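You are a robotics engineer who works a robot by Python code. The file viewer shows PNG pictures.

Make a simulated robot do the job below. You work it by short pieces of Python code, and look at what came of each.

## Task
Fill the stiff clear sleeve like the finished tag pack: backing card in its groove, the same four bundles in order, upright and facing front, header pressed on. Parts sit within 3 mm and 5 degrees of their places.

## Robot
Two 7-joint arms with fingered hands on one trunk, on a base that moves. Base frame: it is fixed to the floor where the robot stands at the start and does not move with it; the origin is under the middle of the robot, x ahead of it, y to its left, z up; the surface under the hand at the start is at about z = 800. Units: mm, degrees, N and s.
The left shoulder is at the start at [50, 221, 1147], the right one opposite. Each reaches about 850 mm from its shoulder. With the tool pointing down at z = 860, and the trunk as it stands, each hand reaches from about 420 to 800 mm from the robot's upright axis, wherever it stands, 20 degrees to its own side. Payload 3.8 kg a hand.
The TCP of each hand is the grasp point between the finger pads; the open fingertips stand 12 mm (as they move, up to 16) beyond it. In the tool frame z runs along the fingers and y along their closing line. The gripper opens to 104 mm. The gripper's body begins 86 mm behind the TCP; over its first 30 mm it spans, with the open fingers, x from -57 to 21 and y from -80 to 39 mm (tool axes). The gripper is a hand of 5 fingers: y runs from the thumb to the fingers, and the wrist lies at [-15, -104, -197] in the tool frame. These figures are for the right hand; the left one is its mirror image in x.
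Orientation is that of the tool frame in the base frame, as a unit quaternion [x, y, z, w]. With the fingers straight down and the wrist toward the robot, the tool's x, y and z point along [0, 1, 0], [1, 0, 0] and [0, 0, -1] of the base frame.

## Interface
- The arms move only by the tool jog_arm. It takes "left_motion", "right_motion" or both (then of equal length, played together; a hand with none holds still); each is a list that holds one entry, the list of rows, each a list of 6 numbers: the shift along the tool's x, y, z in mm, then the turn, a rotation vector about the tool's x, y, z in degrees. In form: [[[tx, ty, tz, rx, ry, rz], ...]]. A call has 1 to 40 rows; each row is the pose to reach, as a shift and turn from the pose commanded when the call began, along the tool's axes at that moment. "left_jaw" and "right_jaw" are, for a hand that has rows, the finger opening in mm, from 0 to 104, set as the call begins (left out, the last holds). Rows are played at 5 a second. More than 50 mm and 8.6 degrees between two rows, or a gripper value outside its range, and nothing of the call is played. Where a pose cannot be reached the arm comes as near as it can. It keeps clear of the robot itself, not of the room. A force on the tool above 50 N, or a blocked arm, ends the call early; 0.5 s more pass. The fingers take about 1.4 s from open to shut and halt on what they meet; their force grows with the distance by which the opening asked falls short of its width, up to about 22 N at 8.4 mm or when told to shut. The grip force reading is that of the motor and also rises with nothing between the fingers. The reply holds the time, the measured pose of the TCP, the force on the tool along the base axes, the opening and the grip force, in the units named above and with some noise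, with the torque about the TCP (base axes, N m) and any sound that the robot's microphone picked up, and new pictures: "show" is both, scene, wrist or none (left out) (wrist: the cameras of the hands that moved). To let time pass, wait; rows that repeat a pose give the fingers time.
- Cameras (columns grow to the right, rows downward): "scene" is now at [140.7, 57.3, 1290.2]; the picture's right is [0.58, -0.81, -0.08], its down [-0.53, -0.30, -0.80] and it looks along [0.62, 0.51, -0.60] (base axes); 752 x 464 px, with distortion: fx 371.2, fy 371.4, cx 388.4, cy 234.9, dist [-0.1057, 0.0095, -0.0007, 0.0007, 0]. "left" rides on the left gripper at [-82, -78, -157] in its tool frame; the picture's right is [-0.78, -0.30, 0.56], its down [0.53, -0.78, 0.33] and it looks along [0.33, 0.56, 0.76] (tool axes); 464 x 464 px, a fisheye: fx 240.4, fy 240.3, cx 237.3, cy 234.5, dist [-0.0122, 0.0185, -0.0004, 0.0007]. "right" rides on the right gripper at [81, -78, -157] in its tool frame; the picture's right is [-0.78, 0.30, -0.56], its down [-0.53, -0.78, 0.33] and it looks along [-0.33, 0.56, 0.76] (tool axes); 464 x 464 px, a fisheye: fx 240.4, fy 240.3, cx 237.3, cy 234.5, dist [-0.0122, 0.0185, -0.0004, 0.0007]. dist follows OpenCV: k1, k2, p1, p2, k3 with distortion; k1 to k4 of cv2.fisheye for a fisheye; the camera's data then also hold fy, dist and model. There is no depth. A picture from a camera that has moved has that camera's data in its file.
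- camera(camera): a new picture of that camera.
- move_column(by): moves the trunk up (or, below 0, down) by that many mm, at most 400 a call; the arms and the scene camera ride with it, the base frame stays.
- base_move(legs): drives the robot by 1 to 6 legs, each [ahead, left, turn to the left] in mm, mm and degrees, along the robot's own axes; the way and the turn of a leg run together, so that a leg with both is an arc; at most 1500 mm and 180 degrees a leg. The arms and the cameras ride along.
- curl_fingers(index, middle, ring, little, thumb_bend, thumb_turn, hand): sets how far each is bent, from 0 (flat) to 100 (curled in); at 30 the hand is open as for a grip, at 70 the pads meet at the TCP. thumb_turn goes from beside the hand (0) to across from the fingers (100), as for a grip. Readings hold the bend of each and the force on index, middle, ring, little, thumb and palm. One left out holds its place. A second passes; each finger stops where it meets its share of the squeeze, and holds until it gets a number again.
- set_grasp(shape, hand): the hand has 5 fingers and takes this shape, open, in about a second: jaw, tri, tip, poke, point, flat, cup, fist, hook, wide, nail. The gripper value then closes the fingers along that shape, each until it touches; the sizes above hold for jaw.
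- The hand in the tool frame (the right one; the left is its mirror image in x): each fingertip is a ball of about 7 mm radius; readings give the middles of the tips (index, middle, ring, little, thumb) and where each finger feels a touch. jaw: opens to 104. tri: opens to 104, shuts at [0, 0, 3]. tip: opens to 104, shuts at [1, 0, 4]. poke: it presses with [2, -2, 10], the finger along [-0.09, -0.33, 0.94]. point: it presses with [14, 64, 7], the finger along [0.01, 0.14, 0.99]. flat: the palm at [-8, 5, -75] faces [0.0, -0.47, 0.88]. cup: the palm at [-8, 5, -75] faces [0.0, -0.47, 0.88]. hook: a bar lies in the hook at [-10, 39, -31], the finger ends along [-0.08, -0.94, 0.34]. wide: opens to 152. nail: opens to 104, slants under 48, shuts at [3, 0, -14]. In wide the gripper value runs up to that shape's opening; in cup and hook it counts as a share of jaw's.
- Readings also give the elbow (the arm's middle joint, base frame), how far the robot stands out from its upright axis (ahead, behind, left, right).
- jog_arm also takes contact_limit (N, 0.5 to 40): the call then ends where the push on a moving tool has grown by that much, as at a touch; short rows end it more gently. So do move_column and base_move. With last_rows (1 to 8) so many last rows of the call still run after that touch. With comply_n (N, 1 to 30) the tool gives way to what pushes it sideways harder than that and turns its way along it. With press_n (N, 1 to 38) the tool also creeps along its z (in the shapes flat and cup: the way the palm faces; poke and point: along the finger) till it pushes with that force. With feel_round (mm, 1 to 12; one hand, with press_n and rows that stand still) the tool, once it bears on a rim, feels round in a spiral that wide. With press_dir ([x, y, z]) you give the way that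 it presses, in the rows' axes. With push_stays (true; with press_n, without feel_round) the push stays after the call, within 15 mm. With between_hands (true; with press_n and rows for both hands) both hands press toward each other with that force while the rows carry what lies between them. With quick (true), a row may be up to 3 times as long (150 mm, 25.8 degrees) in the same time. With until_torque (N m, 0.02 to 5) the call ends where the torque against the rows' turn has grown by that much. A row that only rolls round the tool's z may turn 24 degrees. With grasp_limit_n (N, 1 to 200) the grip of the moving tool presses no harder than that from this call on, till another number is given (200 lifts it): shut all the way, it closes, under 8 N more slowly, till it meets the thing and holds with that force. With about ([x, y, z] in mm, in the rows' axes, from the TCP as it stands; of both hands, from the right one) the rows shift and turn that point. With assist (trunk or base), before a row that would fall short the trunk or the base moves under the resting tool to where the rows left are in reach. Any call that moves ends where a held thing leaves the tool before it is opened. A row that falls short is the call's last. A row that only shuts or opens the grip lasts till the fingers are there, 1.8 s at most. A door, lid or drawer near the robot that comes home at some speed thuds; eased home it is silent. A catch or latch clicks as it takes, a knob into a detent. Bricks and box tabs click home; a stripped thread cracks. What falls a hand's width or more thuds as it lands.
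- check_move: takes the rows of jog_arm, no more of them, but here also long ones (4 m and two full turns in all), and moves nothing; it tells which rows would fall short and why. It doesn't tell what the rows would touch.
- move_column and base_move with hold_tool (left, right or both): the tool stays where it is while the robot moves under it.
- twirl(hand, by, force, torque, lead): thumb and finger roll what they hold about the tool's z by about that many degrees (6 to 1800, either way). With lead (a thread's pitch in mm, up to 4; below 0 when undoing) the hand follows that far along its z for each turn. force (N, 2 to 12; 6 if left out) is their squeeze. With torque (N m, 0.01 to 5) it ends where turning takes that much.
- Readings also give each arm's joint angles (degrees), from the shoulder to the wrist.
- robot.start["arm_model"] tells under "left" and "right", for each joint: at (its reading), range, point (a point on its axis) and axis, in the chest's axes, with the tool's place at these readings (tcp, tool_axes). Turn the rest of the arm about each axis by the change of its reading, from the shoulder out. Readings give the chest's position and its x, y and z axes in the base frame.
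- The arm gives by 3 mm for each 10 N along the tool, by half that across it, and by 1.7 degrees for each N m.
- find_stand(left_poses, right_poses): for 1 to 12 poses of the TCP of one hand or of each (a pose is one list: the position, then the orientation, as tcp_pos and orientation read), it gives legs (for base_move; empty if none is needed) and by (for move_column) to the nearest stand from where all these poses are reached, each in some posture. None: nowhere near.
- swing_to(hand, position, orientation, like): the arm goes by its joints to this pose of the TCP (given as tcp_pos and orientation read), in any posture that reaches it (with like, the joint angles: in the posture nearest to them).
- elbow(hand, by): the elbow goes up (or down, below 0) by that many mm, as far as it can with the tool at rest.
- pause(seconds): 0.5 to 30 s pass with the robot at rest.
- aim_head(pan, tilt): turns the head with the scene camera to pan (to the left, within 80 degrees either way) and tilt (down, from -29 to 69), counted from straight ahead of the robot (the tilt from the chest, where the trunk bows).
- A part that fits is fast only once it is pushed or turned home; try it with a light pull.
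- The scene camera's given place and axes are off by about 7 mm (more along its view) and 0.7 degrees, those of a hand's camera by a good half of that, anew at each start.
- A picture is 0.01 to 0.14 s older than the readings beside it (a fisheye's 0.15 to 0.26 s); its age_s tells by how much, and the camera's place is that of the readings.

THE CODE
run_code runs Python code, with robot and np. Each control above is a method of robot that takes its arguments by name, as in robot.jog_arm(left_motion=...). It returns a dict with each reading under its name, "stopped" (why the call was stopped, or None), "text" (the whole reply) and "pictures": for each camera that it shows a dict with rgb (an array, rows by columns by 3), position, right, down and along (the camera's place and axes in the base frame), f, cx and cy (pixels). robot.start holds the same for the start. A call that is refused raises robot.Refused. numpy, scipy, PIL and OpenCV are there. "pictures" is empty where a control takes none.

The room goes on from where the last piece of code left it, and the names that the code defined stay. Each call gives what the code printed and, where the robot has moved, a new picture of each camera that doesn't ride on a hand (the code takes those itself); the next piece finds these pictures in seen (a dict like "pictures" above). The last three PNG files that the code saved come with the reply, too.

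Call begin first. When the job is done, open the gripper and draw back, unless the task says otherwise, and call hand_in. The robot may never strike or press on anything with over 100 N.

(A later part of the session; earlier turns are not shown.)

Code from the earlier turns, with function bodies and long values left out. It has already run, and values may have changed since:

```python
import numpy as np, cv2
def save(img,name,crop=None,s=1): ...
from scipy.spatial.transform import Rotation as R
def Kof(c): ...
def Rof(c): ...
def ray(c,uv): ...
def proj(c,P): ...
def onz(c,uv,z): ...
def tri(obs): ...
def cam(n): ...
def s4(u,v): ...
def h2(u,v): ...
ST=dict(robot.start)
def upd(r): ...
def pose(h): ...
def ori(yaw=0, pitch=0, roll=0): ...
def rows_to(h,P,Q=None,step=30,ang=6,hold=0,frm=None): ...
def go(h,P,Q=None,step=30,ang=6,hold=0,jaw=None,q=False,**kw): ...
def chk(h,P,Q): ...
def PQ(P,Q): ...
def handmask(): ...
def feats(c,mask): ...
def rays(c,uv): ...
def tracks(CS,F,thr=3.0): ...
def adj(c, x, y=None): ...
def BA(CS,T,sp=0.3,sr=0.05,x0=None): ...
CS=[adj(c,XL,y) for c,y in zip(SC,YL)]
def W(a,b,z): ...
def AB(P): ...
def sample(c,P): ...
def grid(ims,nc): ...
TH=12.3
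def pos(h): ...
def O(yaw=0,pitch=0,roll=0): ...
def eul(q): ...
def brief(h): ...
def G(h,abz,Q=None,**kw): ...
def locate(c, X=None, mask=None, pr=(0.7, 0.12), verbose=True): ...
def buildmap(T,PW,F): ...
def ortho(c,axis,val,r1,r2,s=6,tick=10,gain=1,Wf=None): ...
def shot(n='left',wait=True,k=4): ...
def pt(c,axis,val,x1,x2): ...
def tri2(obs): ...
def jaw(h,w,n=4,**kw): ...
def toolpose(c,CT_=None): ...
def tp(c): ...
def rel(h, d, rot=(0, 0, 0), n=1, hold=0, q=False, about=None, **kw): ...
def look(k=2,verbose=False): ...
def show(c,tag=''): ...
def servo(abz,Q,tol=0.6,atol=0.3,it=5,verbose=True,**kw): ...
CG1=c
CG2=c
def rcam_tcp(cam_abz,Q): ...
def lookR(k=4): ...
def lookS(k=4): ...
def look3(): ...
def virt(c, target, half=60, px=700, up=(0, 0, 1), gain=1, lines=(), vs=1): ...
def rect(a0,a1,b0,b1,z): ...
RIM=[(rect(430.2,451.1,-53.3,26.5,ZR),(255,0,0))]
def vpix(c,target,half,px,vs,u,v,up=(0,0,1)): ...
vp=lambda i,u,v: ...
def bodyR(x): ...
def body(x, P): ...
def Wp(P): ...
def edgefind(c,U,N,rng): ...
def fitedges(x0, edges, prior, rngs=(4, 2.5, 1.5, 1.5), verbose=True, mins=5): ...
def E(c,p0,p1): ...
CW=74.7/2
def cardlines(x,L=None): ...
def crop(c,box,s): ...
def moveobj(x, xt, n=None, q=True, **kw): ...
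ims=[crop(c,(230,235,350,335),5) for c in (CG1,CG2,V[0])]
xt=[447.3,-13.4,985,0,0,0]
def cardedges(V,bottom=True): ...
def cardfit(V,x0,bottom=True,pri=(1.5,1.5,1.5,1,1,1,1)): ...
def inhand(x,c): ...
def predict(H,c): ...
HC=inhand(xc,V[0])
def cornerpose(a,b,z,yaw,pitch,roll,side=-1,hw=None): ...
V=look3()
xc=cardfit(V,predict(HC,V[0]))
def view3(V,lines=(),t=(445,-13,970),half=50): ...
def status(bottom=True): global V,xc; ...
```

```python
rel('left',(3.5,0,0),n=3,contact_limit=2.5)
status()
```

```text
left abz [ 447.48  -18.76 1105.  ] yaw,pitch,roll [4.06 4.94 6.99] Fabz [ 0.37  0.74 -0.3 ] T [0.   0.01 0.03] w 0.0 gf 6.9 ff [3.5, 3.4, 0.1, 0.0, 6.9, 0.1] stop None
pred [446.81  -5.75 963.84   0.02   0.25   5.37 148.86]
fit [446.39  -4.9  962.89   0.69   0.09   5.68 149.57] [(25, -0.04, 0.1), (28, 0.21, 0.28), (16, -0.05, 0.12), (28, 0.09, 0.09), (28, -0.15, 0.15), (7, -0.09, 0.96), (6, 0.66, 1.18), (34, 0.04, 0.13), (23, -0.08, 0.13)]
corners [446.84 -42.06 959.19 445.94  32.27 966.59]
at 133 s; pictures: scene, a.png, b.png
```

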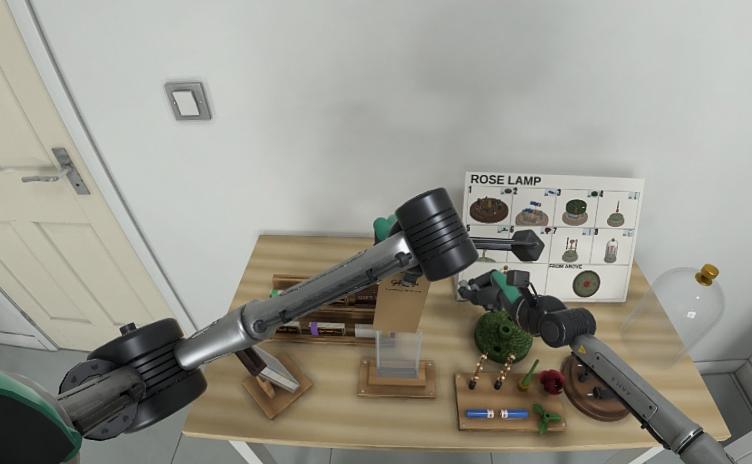

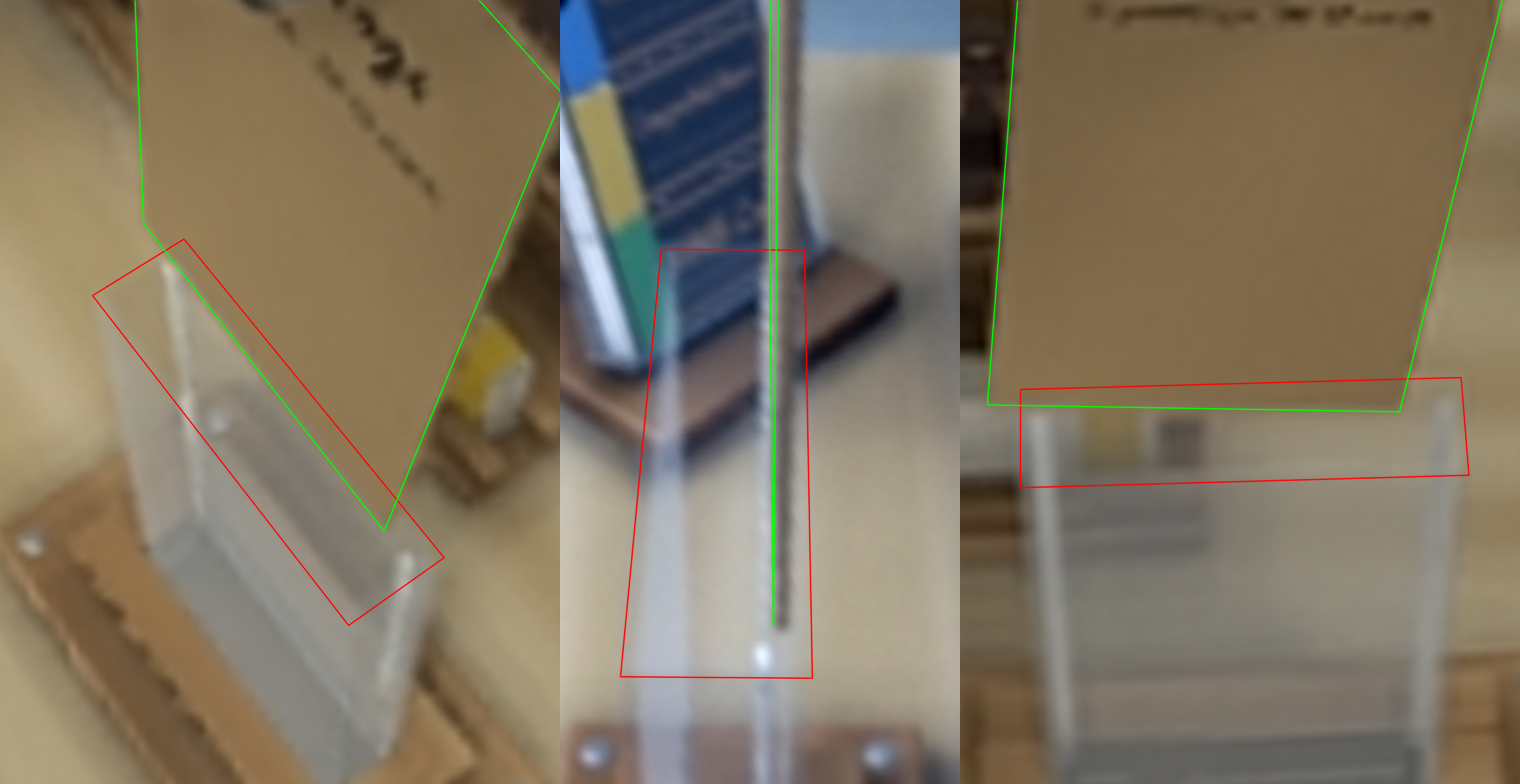

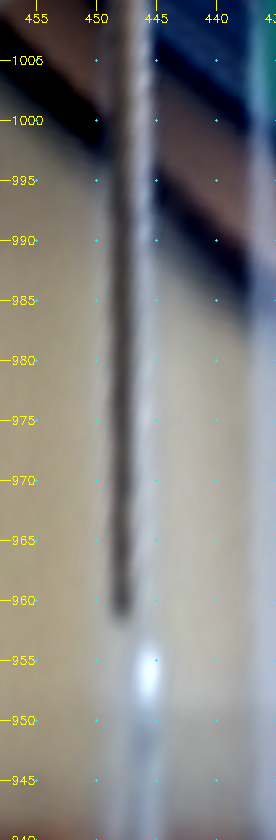

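```python
rel('left',(1.0,-8,0.5),n=5,contact_limit=2.5)
status()
```

```text
left abz [ 449.31  -26.32 1106.9 ] yaw,pitch,roll [4.06 4.94 6.99] Fabz [-1.03 -0.49  0.1 ] T [ 0.01 -0.    0.02] w 0.0 gf 7.1 ff [3.4, 3.5, 0.0, 0.0, 6.9, 0.0] stop None
pred [448.19 -12.74 965.76   0.05   0.14   5.38 148.86]
fit [446.71 -10.99 964.24   1.08  -0.53   5.98 149.76] [(25, -0.07, 0.14), (28, 0.04, 0.29), (16, -0.0, 0.1), (29, 0.13, 0.15), (25, -0.18, 0.18), (6, -0.02, 0.48), (8, -0.4, 1.11), (34, 0.02, 0.06), (23, -0.05, 0.1)]
corners [447.41 -48.13 960.35 446.    26.15 968.14]
at 135 s; pictures: scene, a.png, b.png
```

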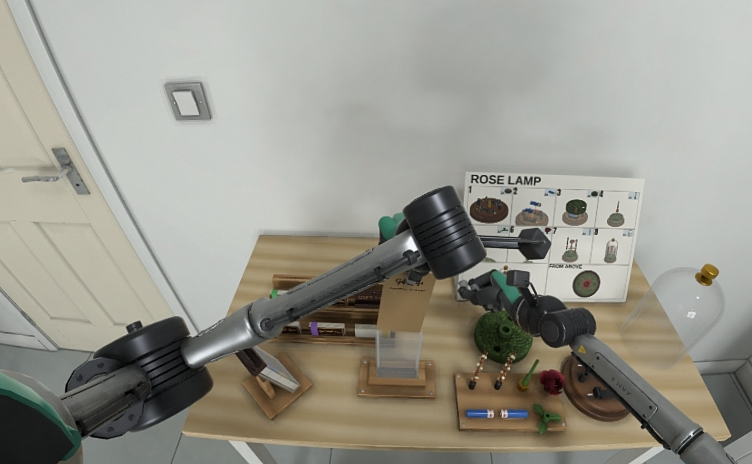

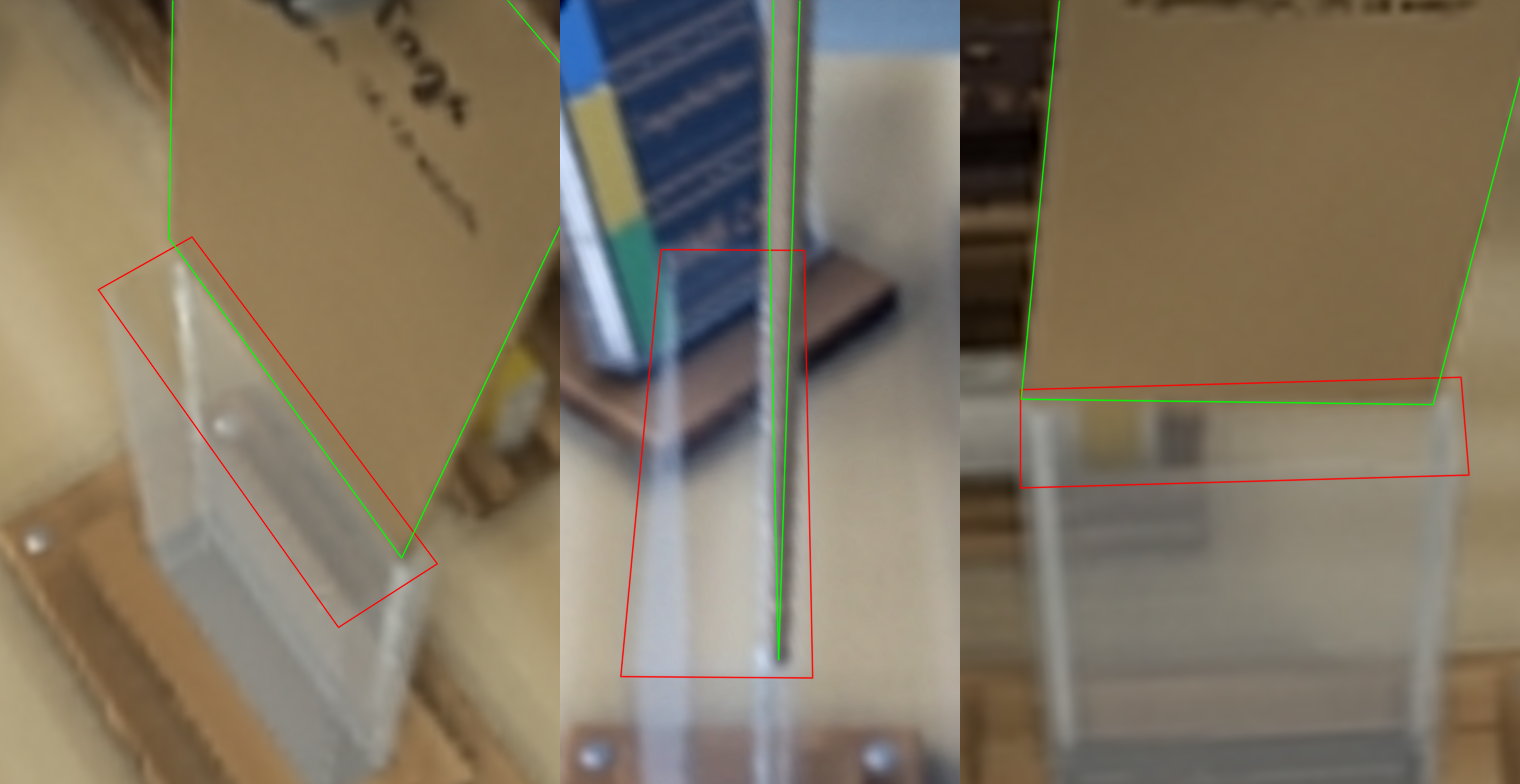

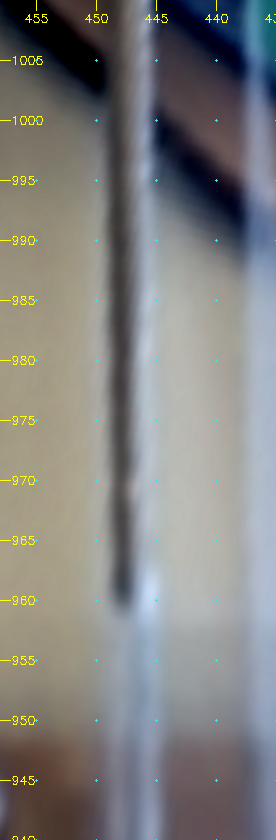

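```python
x2=cornerpose(447.6,-51,960.2,-0.2,-0.5,4.5)
moveobj(xc,x2,n=3,q=False,contact_limit=2.5)
status()
```

```text
left abz [ 449.61  -25.87 1106.4 ] yaw,pitch,roll [2.57 4.78 5.27] Fabz [ 0.05  0.71 -0.7 ] T [0.01 0.03 0.02] w 0.0 gf 7.0 ff [3.8, 3.6, 0.1, 0.0, 7.5, 0.0] stop None
pred [449.26 -16.47 963.93  -1.26   0.15   3.56 148.86]
fit [447.11 -13.67 962.85   0.48  -0.85   4.82 149.4 ] [(24, 0.04, 0.11), (28, 0.07, 0.4), (16, -0.01, 0.07), (29, 0.11, 0.12), (27, -0.14, 0.14), (7, -0.38, 0.63), (2, -0.13, 0.17), (34, 0.03, 0.05), (23, -0.06, 0.07)]
corners [447.42 -50.89 959.72 446.8   23.55 965.99]
at 137 s; pictures: scene, a.png, b.png
```

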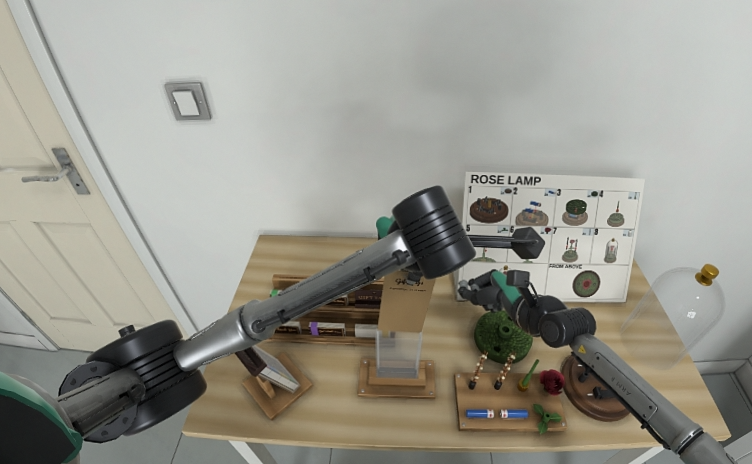

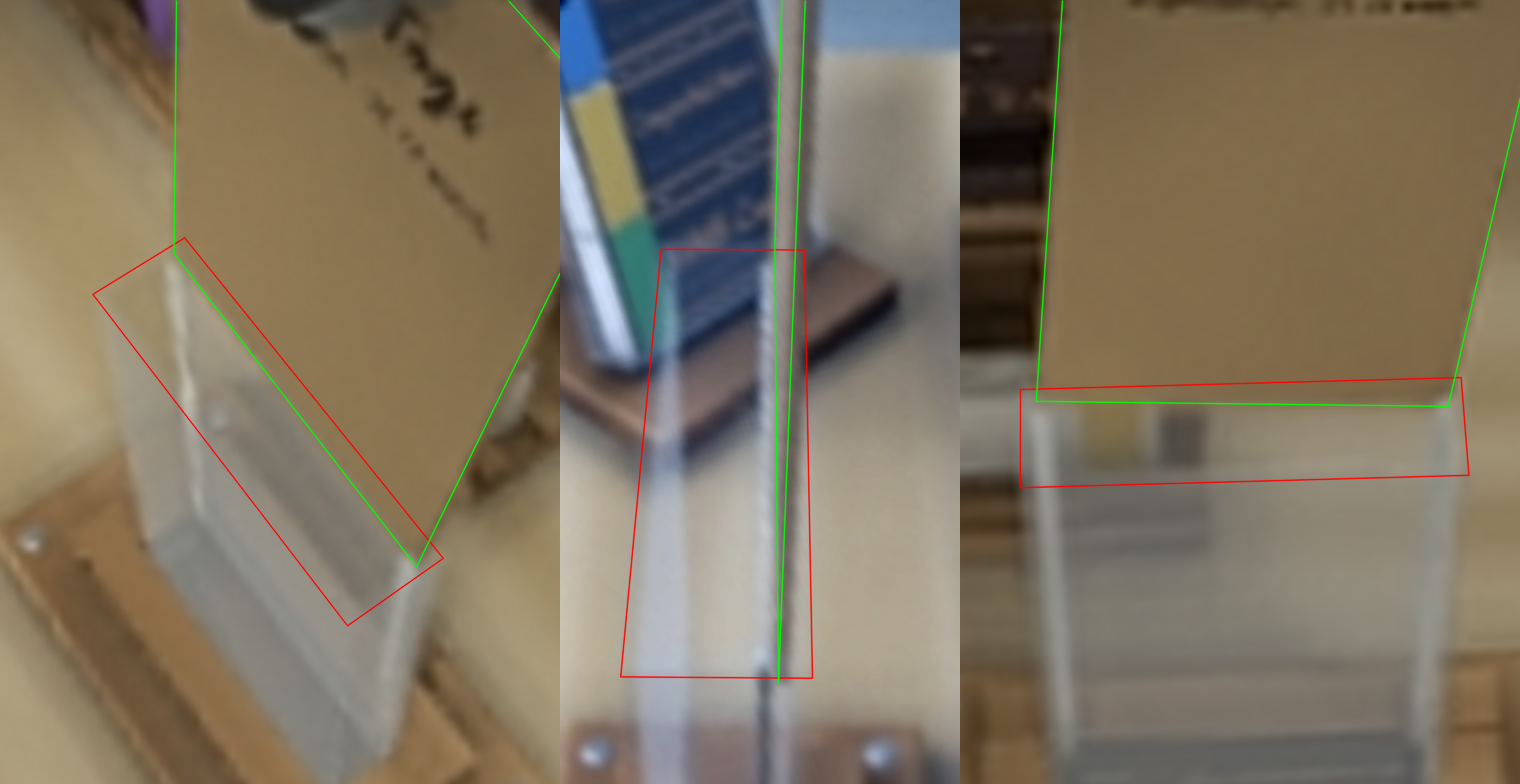

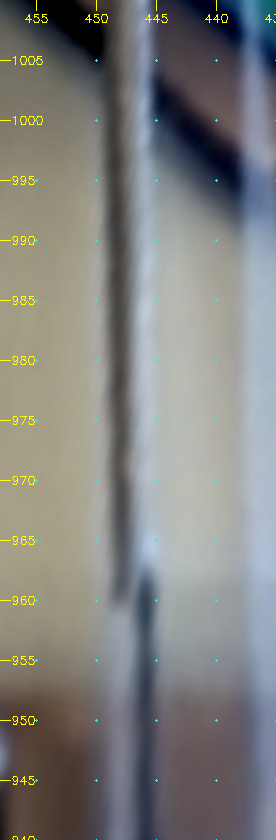

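```python
x2=cornerpose(447.5,-50.2,959.2,-0.2,-0.85,0)
moveobj(xc,x2,n=5,q=False,contact_limit=2.5)
status()
```

```text
left abz [ 451.06  -13.6  1103.4 ] yaw,pitch,roll [2.13 4.76 0.79] Fabz [-0.26  0.67 -0.4 ] T [-0.02  0.   -0.02] w 0.0 gf 7.0 ff [3.9, 3.6, 0.1, 0.0, 7.4, 0.0] stop None
pred [450.6  -15.67 960.86  -1.79   0.44  -0.9  148.86]
fit [448.76 -13.94 958.56   0.26  -0.56  -0.14 150.48] [(23, -0.01, 0.09), (28, -0.03, 0.42), (16, 0.01, 0.06), (28, 0.19, 0.19), (28, -0.13, 0.13), (7, -0.13, 0.42), (8, -0.34, 0.43), (34, 0.02, 0.04), (23, 0.01, 0.12)]
corners [448.93 -51.29 958.65 448.59  23.41 958.47]
at 139 s; pictures: scene, a.png, b.png
```

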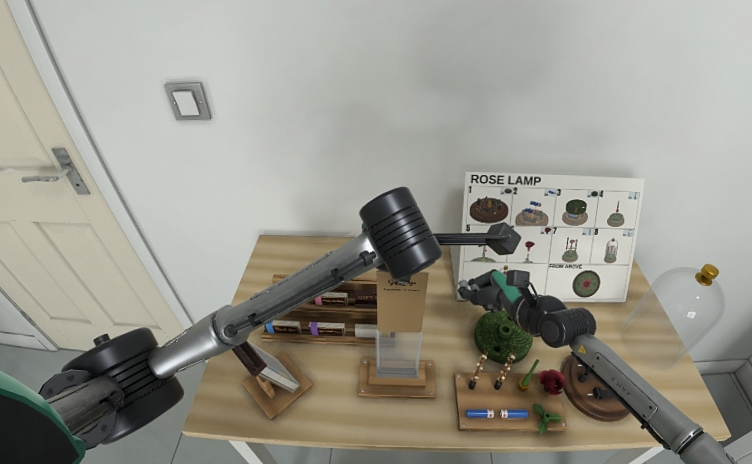

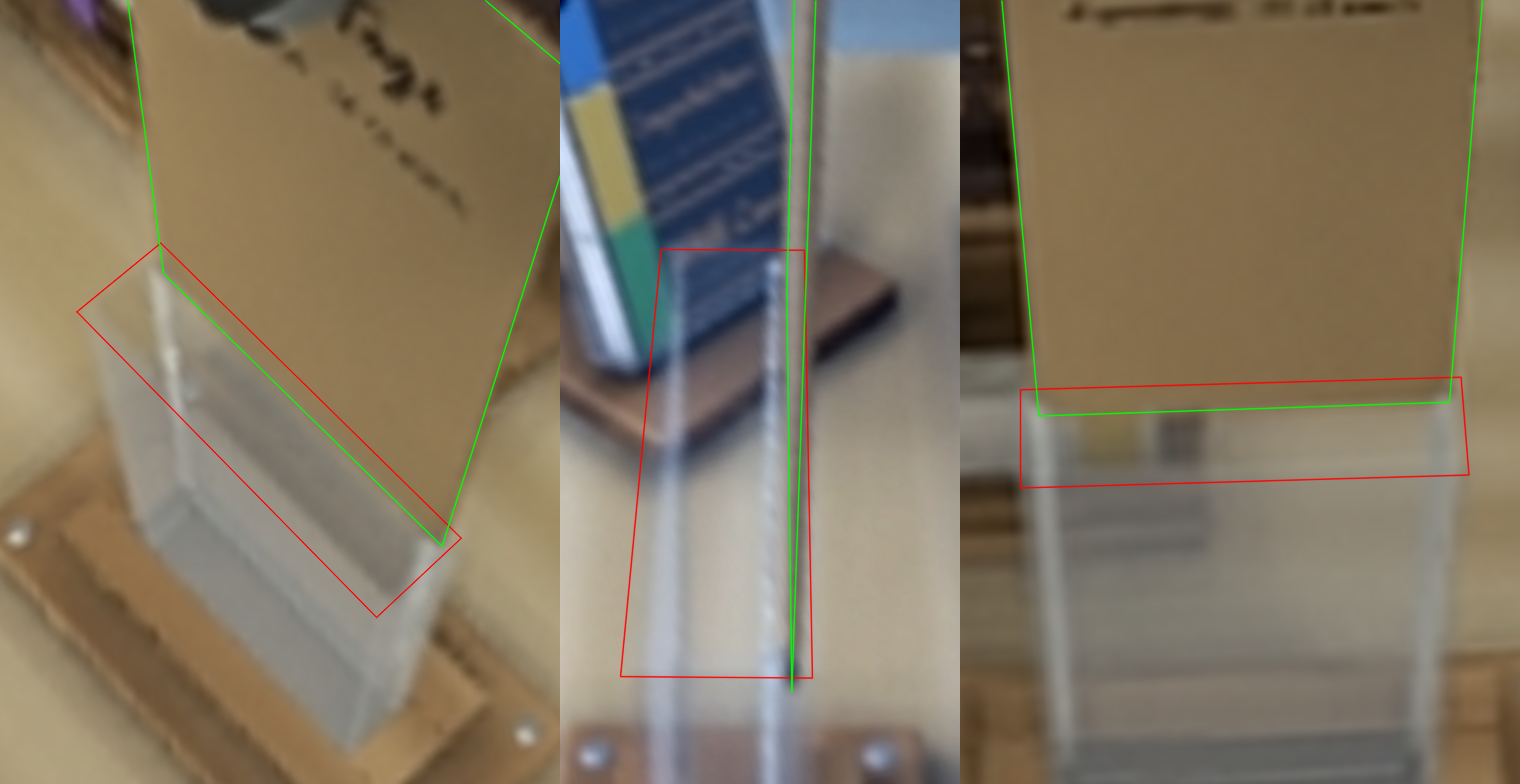

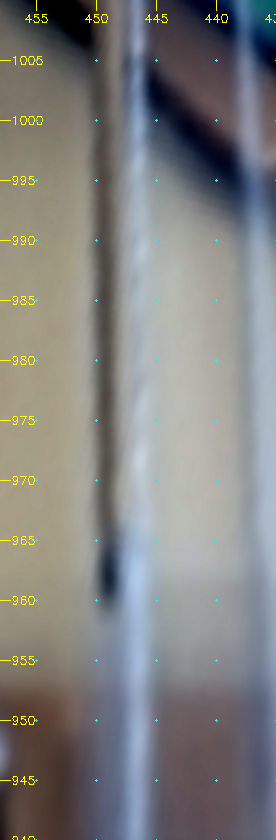

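```python
rel('left',(-2.5,0.7,-4),rot=(0.3,0,0.5),n=3,contact_limit=2)
rel('left',(0,0,-10),n=4,contact_limit=2)
status()
```

```text
left abz [ 448.4   -13.12 1098.8 ] yaw,pitch,roll [2.2  4.76 0.78] Fabz [-0.23 -0.56 -0.4 ] T [ 0.01 -0.    0.  ] w 0.0 gf 7.1 ff [3.8, 3.5, 0.0, 0.0, 7.3, 0.0] stop None
left abz [ 448.48  -14.16 1089.  ] yaw,pitch,roll [2.2  4.76 0.78] Fabz [-0.4  -0.42 -0.2 ] T [0.01 0.01 0.01] w 0.0 gf 7.2 ff [3.8, 3.6, 0.0, 0.0, 7.4, 0.0] stop None
pred [447.96 -14.76 946.98  -1.81   0.47  -0.9  148.86]
fit [446.83 -13.75 946.46   0.22  -0.24  -0.35 148.34] [(25, -0.0, 0.11), (27, -0.11, 0.25), (16, -0.06, 0.08), (27, 0.14, 0.14), (27, -0.09, 0.15), (4, -1.09, 1.28), (8, 0.46, 0.56), (34, -0.0, 0.14), (26, 0.04, 0.19)]
corners [446.97 -51.09 946.69 446.69  23.6  946.23]
at 141 s; pictures: scene, a.png, b.png
```

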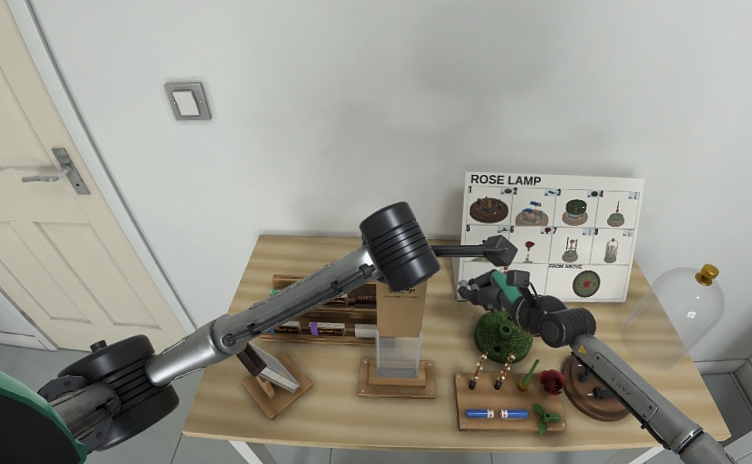

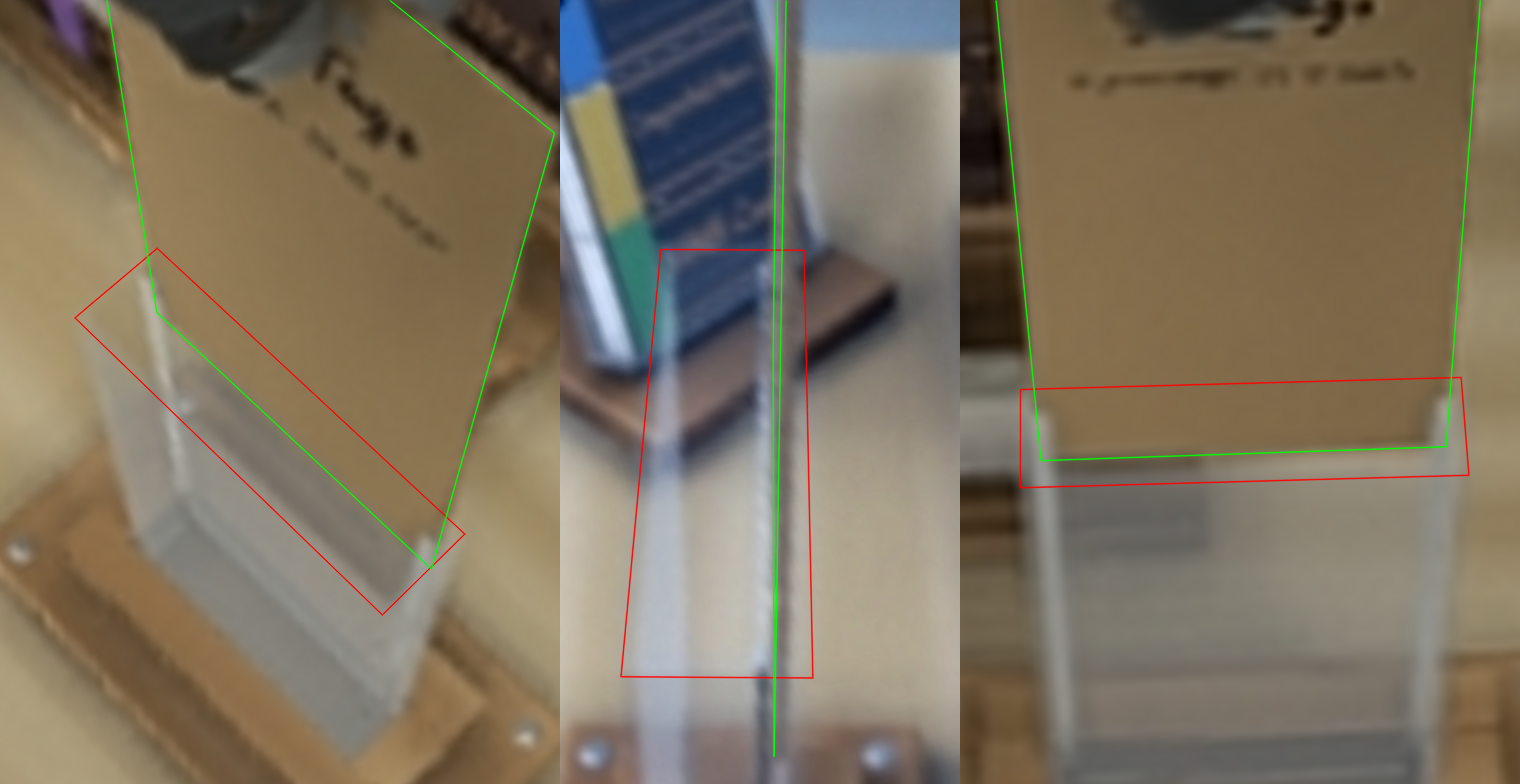

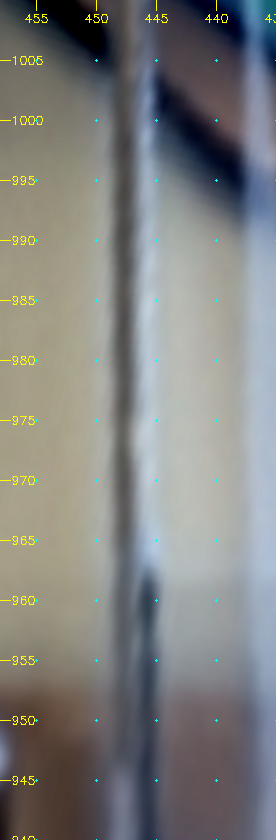

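```python
print(chk('left',W(448.5,-13.5,976),pose('left')[1]).split('\n')[0])
for i in range(3):
    p_=AB(V[0]['tool'][0]); print('tool',p_)
    r=rel('left',(448.8-p_[0],-13.6-p_[1],-30),n=8,contact_limit=2.5)
    V=look3(); show(V[0])
    if r['stopped']: break
view3(V,RIM,t=(445,-13,940),half=70)
```

```text
every row is in reach
tool [ 448.42  -13.13 1088.97]
left abz [ 447.92  -12.51 1057.1 ] yaw,pitch,roll [2.13 4.67 0.72] Fabz [ 0.18  0.37 -0.5 ] T [ 0.03  0.08 -0.02] w 0.0 gf 7.2 ff [3.5, 3.2, 0.1, 0.0, 6.8, 0.1] stop None
 cam [ 448.71  -13.81 1057.8 ] [2.2  4.67 0.72] | tcp [ 447.9  -12.6 1057.2] [2.2  4.76 0.78]
tool [ 448.71  -13.81 1057.8 ]
left abz [ 447.77  -11.76 1029.4 ] yaw,pitch,roll [2.2  4.76 0.78] Fabz [-0.83 -1.46  0.2 ] T [-0.01  0.01 -0.02] w 0.0 gf 6.7 ff [3.6, 2.9, 0.0, 0.0, 6.6, 0.1] stop None
 cam [ 448.27  -13.56 1028.93] [2.2  4.71 0.73] | tcp [ 447.87  -11.78 1029.1 ] [2.13 4.67 0.72]
tool [ 448.27  -13.56 1028.93]
left abz [449.17 -12.88 997.8 ] yaw,pitch,roll [2.05 4.69 0.88] Fabz [ 0.12 -0.85  0.  ] T [ 0.03 -0.02  0.01] w 0.0 gf 7.1 ff [3.7, 2.8, 0.0, 0.1, 6.7, 0.1] stop None
 cam [449.59 -13.57 997.8 ] [2.15 4.72 0.71] | tcp [449.17 -12.88 998.  ] [2.2  4.67 0.71]
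at 149 s; pictures: scene, a.png
```

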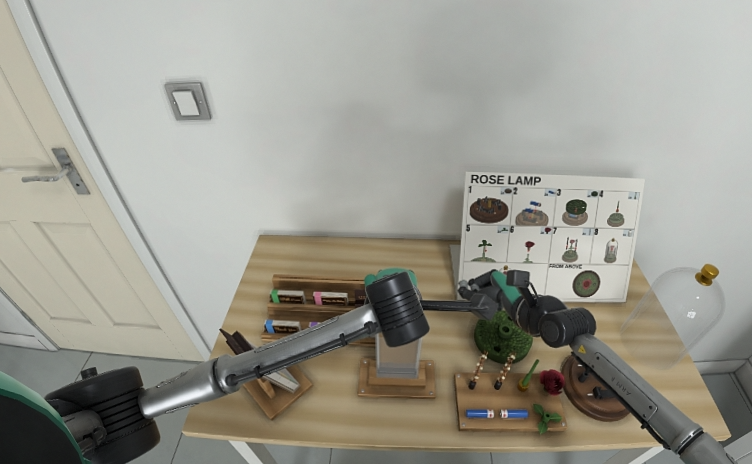

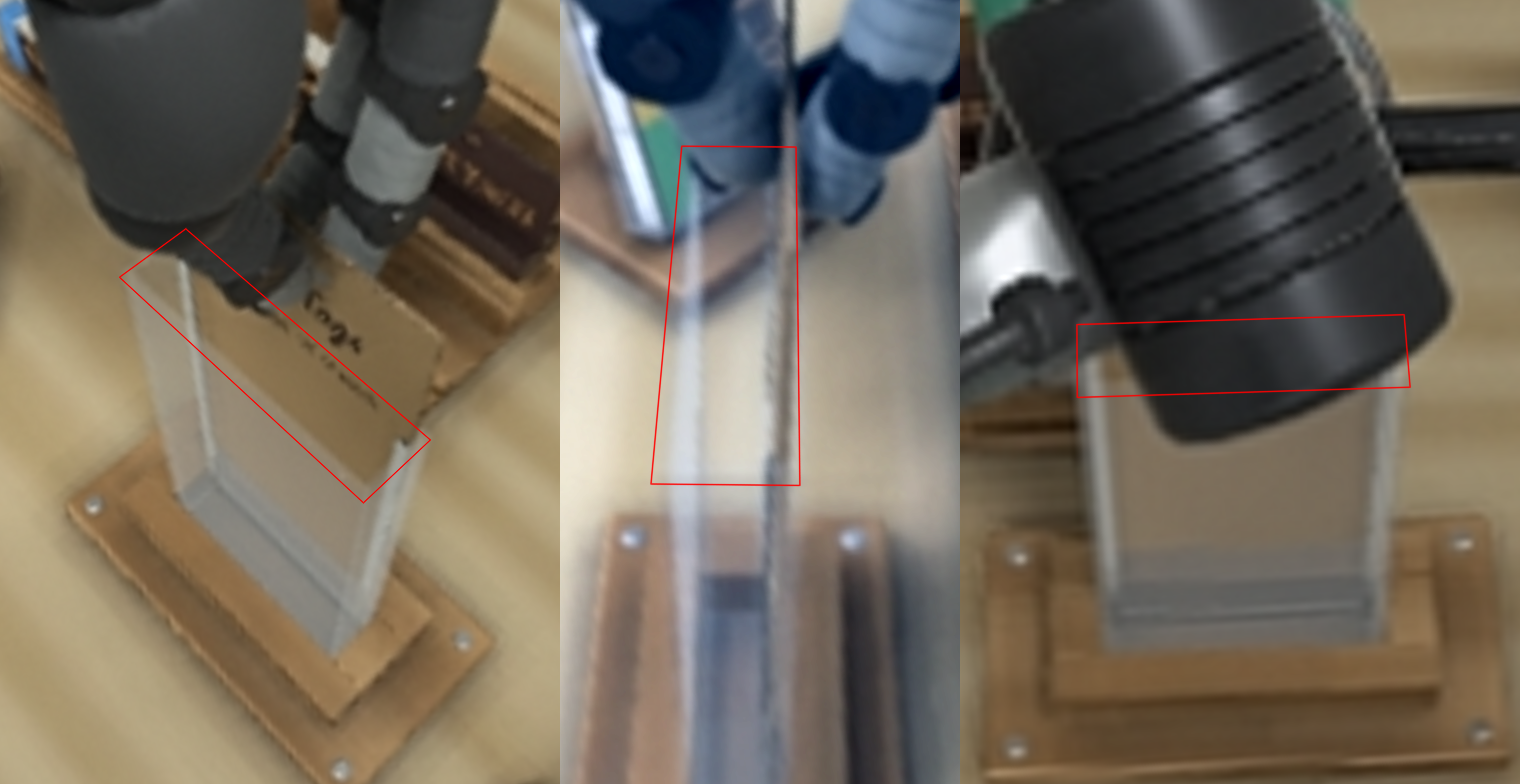

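```python
r=rel('left',(-0.8,0,-20),n=8,contact_limit=2.5)
c=look(); show(c)
r=jaw('left',18,n=5); brief('left'); print([l for l in r['text'].split('\n') if 'sound' in l or 'hear' in l]); print([k for k in r.keys()])
rel('left',(0,0,30),n=3)
V=look3(); view3(V,RIM,t=(445,-13,940),half=70)
```

```text
left abz [448.78 -12.29 977.5 ] yaw,pitch,roll [2.2  4.67 0.71] Fabz [-0.23  0.36  0.  ] T [-0.   -0.06 -0.02] w 0.0 gf 6.8 ff [3.7, 3.1, 0.0, 0.0, 6.6, 0.0] stop None
 cam [447.84 -13.1  977.81] [2.21 4.66 0.68] | tcp [448.78 -12.29 977.6 ] [2.2  4.67 0.71]
left abz [448.81 -12.19 977.6 ] yaw,pitch,roll [2.2  4.67 0.71] Fabz [-0.53 -0.09  0.2 ] T [ 0.03 -0.01  0.  ] w 15.6 gf 0.1 ff [0.1, 0.1, 0.1, 0.1, 0.2, 0.1] stop None
[]
['stopped', 'text', 'time_s', 'left_tcp_pos', 'left_orientation', 'left_ft_force', 'left_mean force', 'left_torque', 'left_gripper_width', 'left_gripper_force', 'left_shape', 'left_bend', 'left_finger forces', 'left_fingertips', 'left_joint angles', 'left_elbow', 'right_tcp_pos', 'right_orientation', 'right_ft_force', 'right_mean force', 'right_torque', 'right_gripper_width', 'right_gripper_force', 'right_shape', 'right_bend', 'right_finger forces', 'right_fingertips', 'right_joint angles', 'right_elbow', "left joints allow a turn about the tool's z of", 'trunk travel left (down, up)', 'robot x, y, heading', 'stands out', 'chest position', 'chest axes', 'head pan, tilt', 'pictures']
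left abz [ 446.75  -11.74 1009.5 ] yaw,pitch,roll [2.2  4.83 0.69] Fabz [ 0.39 -0.09  0.3 ] T [-0.   -0.01 -0.01] w 15.6 gf 0.0 ff [0.1, 0.0, 0.0, 0.0, 0.0, 0.1] stop None
at 155 s; pictures: scene, a.png
```

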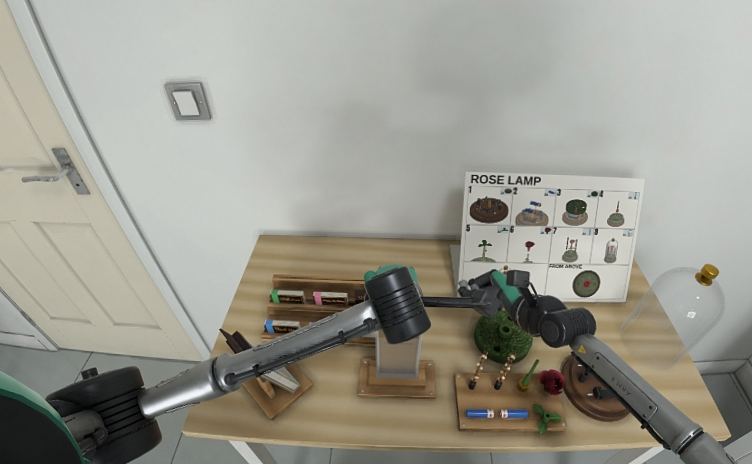

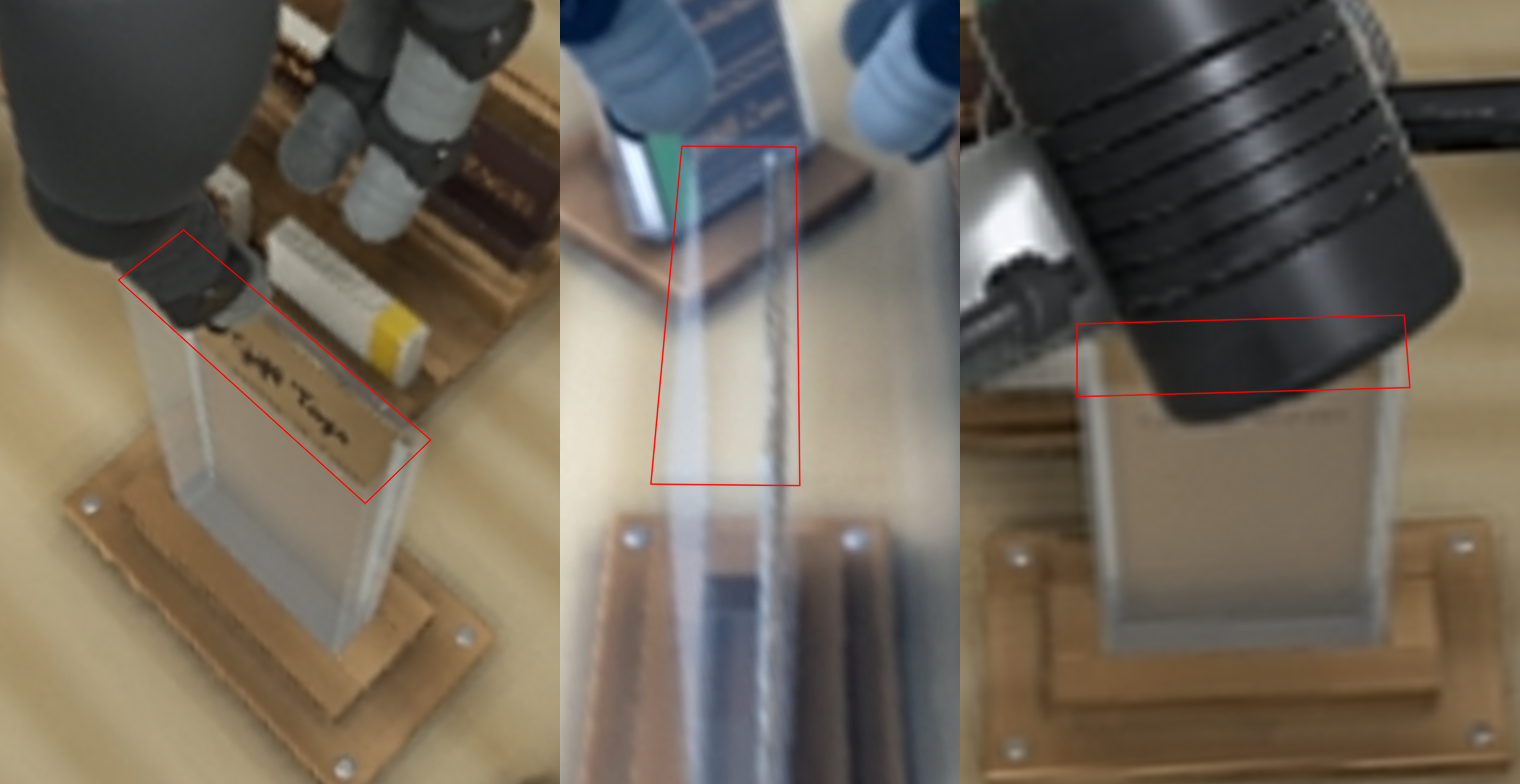

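```python
G('left',(500,60,1030),O())
NV=[]
for P in [(560,200,990),(597,229,930)]:
    print(chk('left',W(*P),O()).split('\n')[0]); G('left',P,O(),jaw=32); NV.append(look(4)); show(NV[-1]); print(AB(ST['left_elbow']))
save(NV[-1],'a.png',None,2)
def topedges(c):
    # x: a,b,z,yaw,pitch,roll,L,T ; origin = middle of top face
    f=lambda sa,sb,k=1:(lambda x:(sa*x[7]/2*(k if False else 1),sb*x[6]/2,0))
    g=lambda sa,sb:(lambda x:(sa*x[7]/2,sb*x[6]/2,0))
    return [E(c,g(1,.5),g(1,-.9)),E(c,g(-1,.5),g(-1,-.9)),E(c,g(.6,1),g(-.6,1)),E(c,g(.6,-1),g(-.6,-1))]
BUN={}
for n,x0,views in [('green',[596.5,229.5,869,0,0,0,72.5,12.5],[CS[0],CS[1],CS[2],CS[17],CS[18],CS[19]]),
                   ('pink',[596.5,135.5,869,0,0,0,72.5,12.5],[CS[0],CS[1],CS[2],CS[17],CS[18],CS[19],CS[12],NV[0],NV[1]]),
                   ('blue',[533.5,229.5,846,0,0,0,72.5,12.5],[CS[0],CS[2],CS[17],CS[18],CS[19],CS[12]]),
                   ('purple',[533.5,135.5,846,0,0,0,72.5,12.5],[CS[0],CS[1],CS[2],CS[17],CS[18],CS[19],CS[12],NV[0],NV[1]]),
                   ('yellow',[533,41.5,846,0,0,0,72.5,12.5],[CS[1],CS[2],CS[17],CS[19],CS[12],NV[0]])]:
    BUN[n]=fitedges(x0,sum([topedges(c) for c in views],[]),[3,3,5,1,.3,.3,2,2],rngs=(2.5,1.5,1.2),verbose=False); print(n,BUN[n])
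save(np.vstack([ortho(NV[1],'a',590.3,(825,880),(90,280),7),ortho(NV[0],'a',590.3,(825,880),(90,280),7),ortho(CS[9],'a',527.3,(800,855),(0,190),7)]),'b.png')
```

```text
left abz [ 501.04   56.97 1027.9 ] yaw,pitch,roll [ 0.36  0.16 -0.02] Fabz [0.74 0.56 0.6 ] T [0.   0.01 0.  ] w 15.6 gf 0.1 ff [0.1, 0.0, 0.0, 0.0, 0.0, 0.1] stop None
every row is in reach
left abz [561.19 200.96 993.  ] yaw,pitch,roll [-0.12 -0.41 -0.04] Fabz [0.85 0.12 0.2 ] T [-0.01  0.02 -0.01] w 27.4 gf 0.1 ff [0.1, 0.0, 0.0, 0.0, 0.0, 0.0] stop None
 cam [560.5  200.88 992.95] [-0.02 -0.34  0.05] | tcp [561.31 201.04 992.6 ] [-0.12 -0.41 -0.04]
[ 194.38  412.25 1197.1 ]
every row is in reach
left abz [595.51 229.71 929.6 ] yaw,pitch,roll [-0.12  0.16 -0.02] Fabz [-0.13 -0.59  0.2 ] T [ 0.02 -0.02  0.  ] w 27.4 gf 0.1 ff [0.0, 0.0, 0.0, 0.0, 0.1, 0.1] stop None
 cam [595.53 229.66 929.85] [-0.07  0.25  0.07] | tcp [595.61 228.77 928.8 ] [-0.12  0.25  0.05]
[ 201.2   389.07 1181.5 ]
green [599.62 232.08 865.45  -0.39   0.02  -0.07  71.11  12.51]
pink [599.01 136.63 865.57  -0.36   5.64  -0.2   74.57  12.56]
blue [534.53 232.29 843.33  -0.38   0.07  -0.11  71.24  12.33]
purple [533.92 136.86 843.66  -0.32   0.13   0.08  74.43  12.41]
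yellow [533.39  39.84 843.88  -0.45   0.08  -0.08  74.2   12.48]
at 160 s; pictures: scene, a.png, b.png
```

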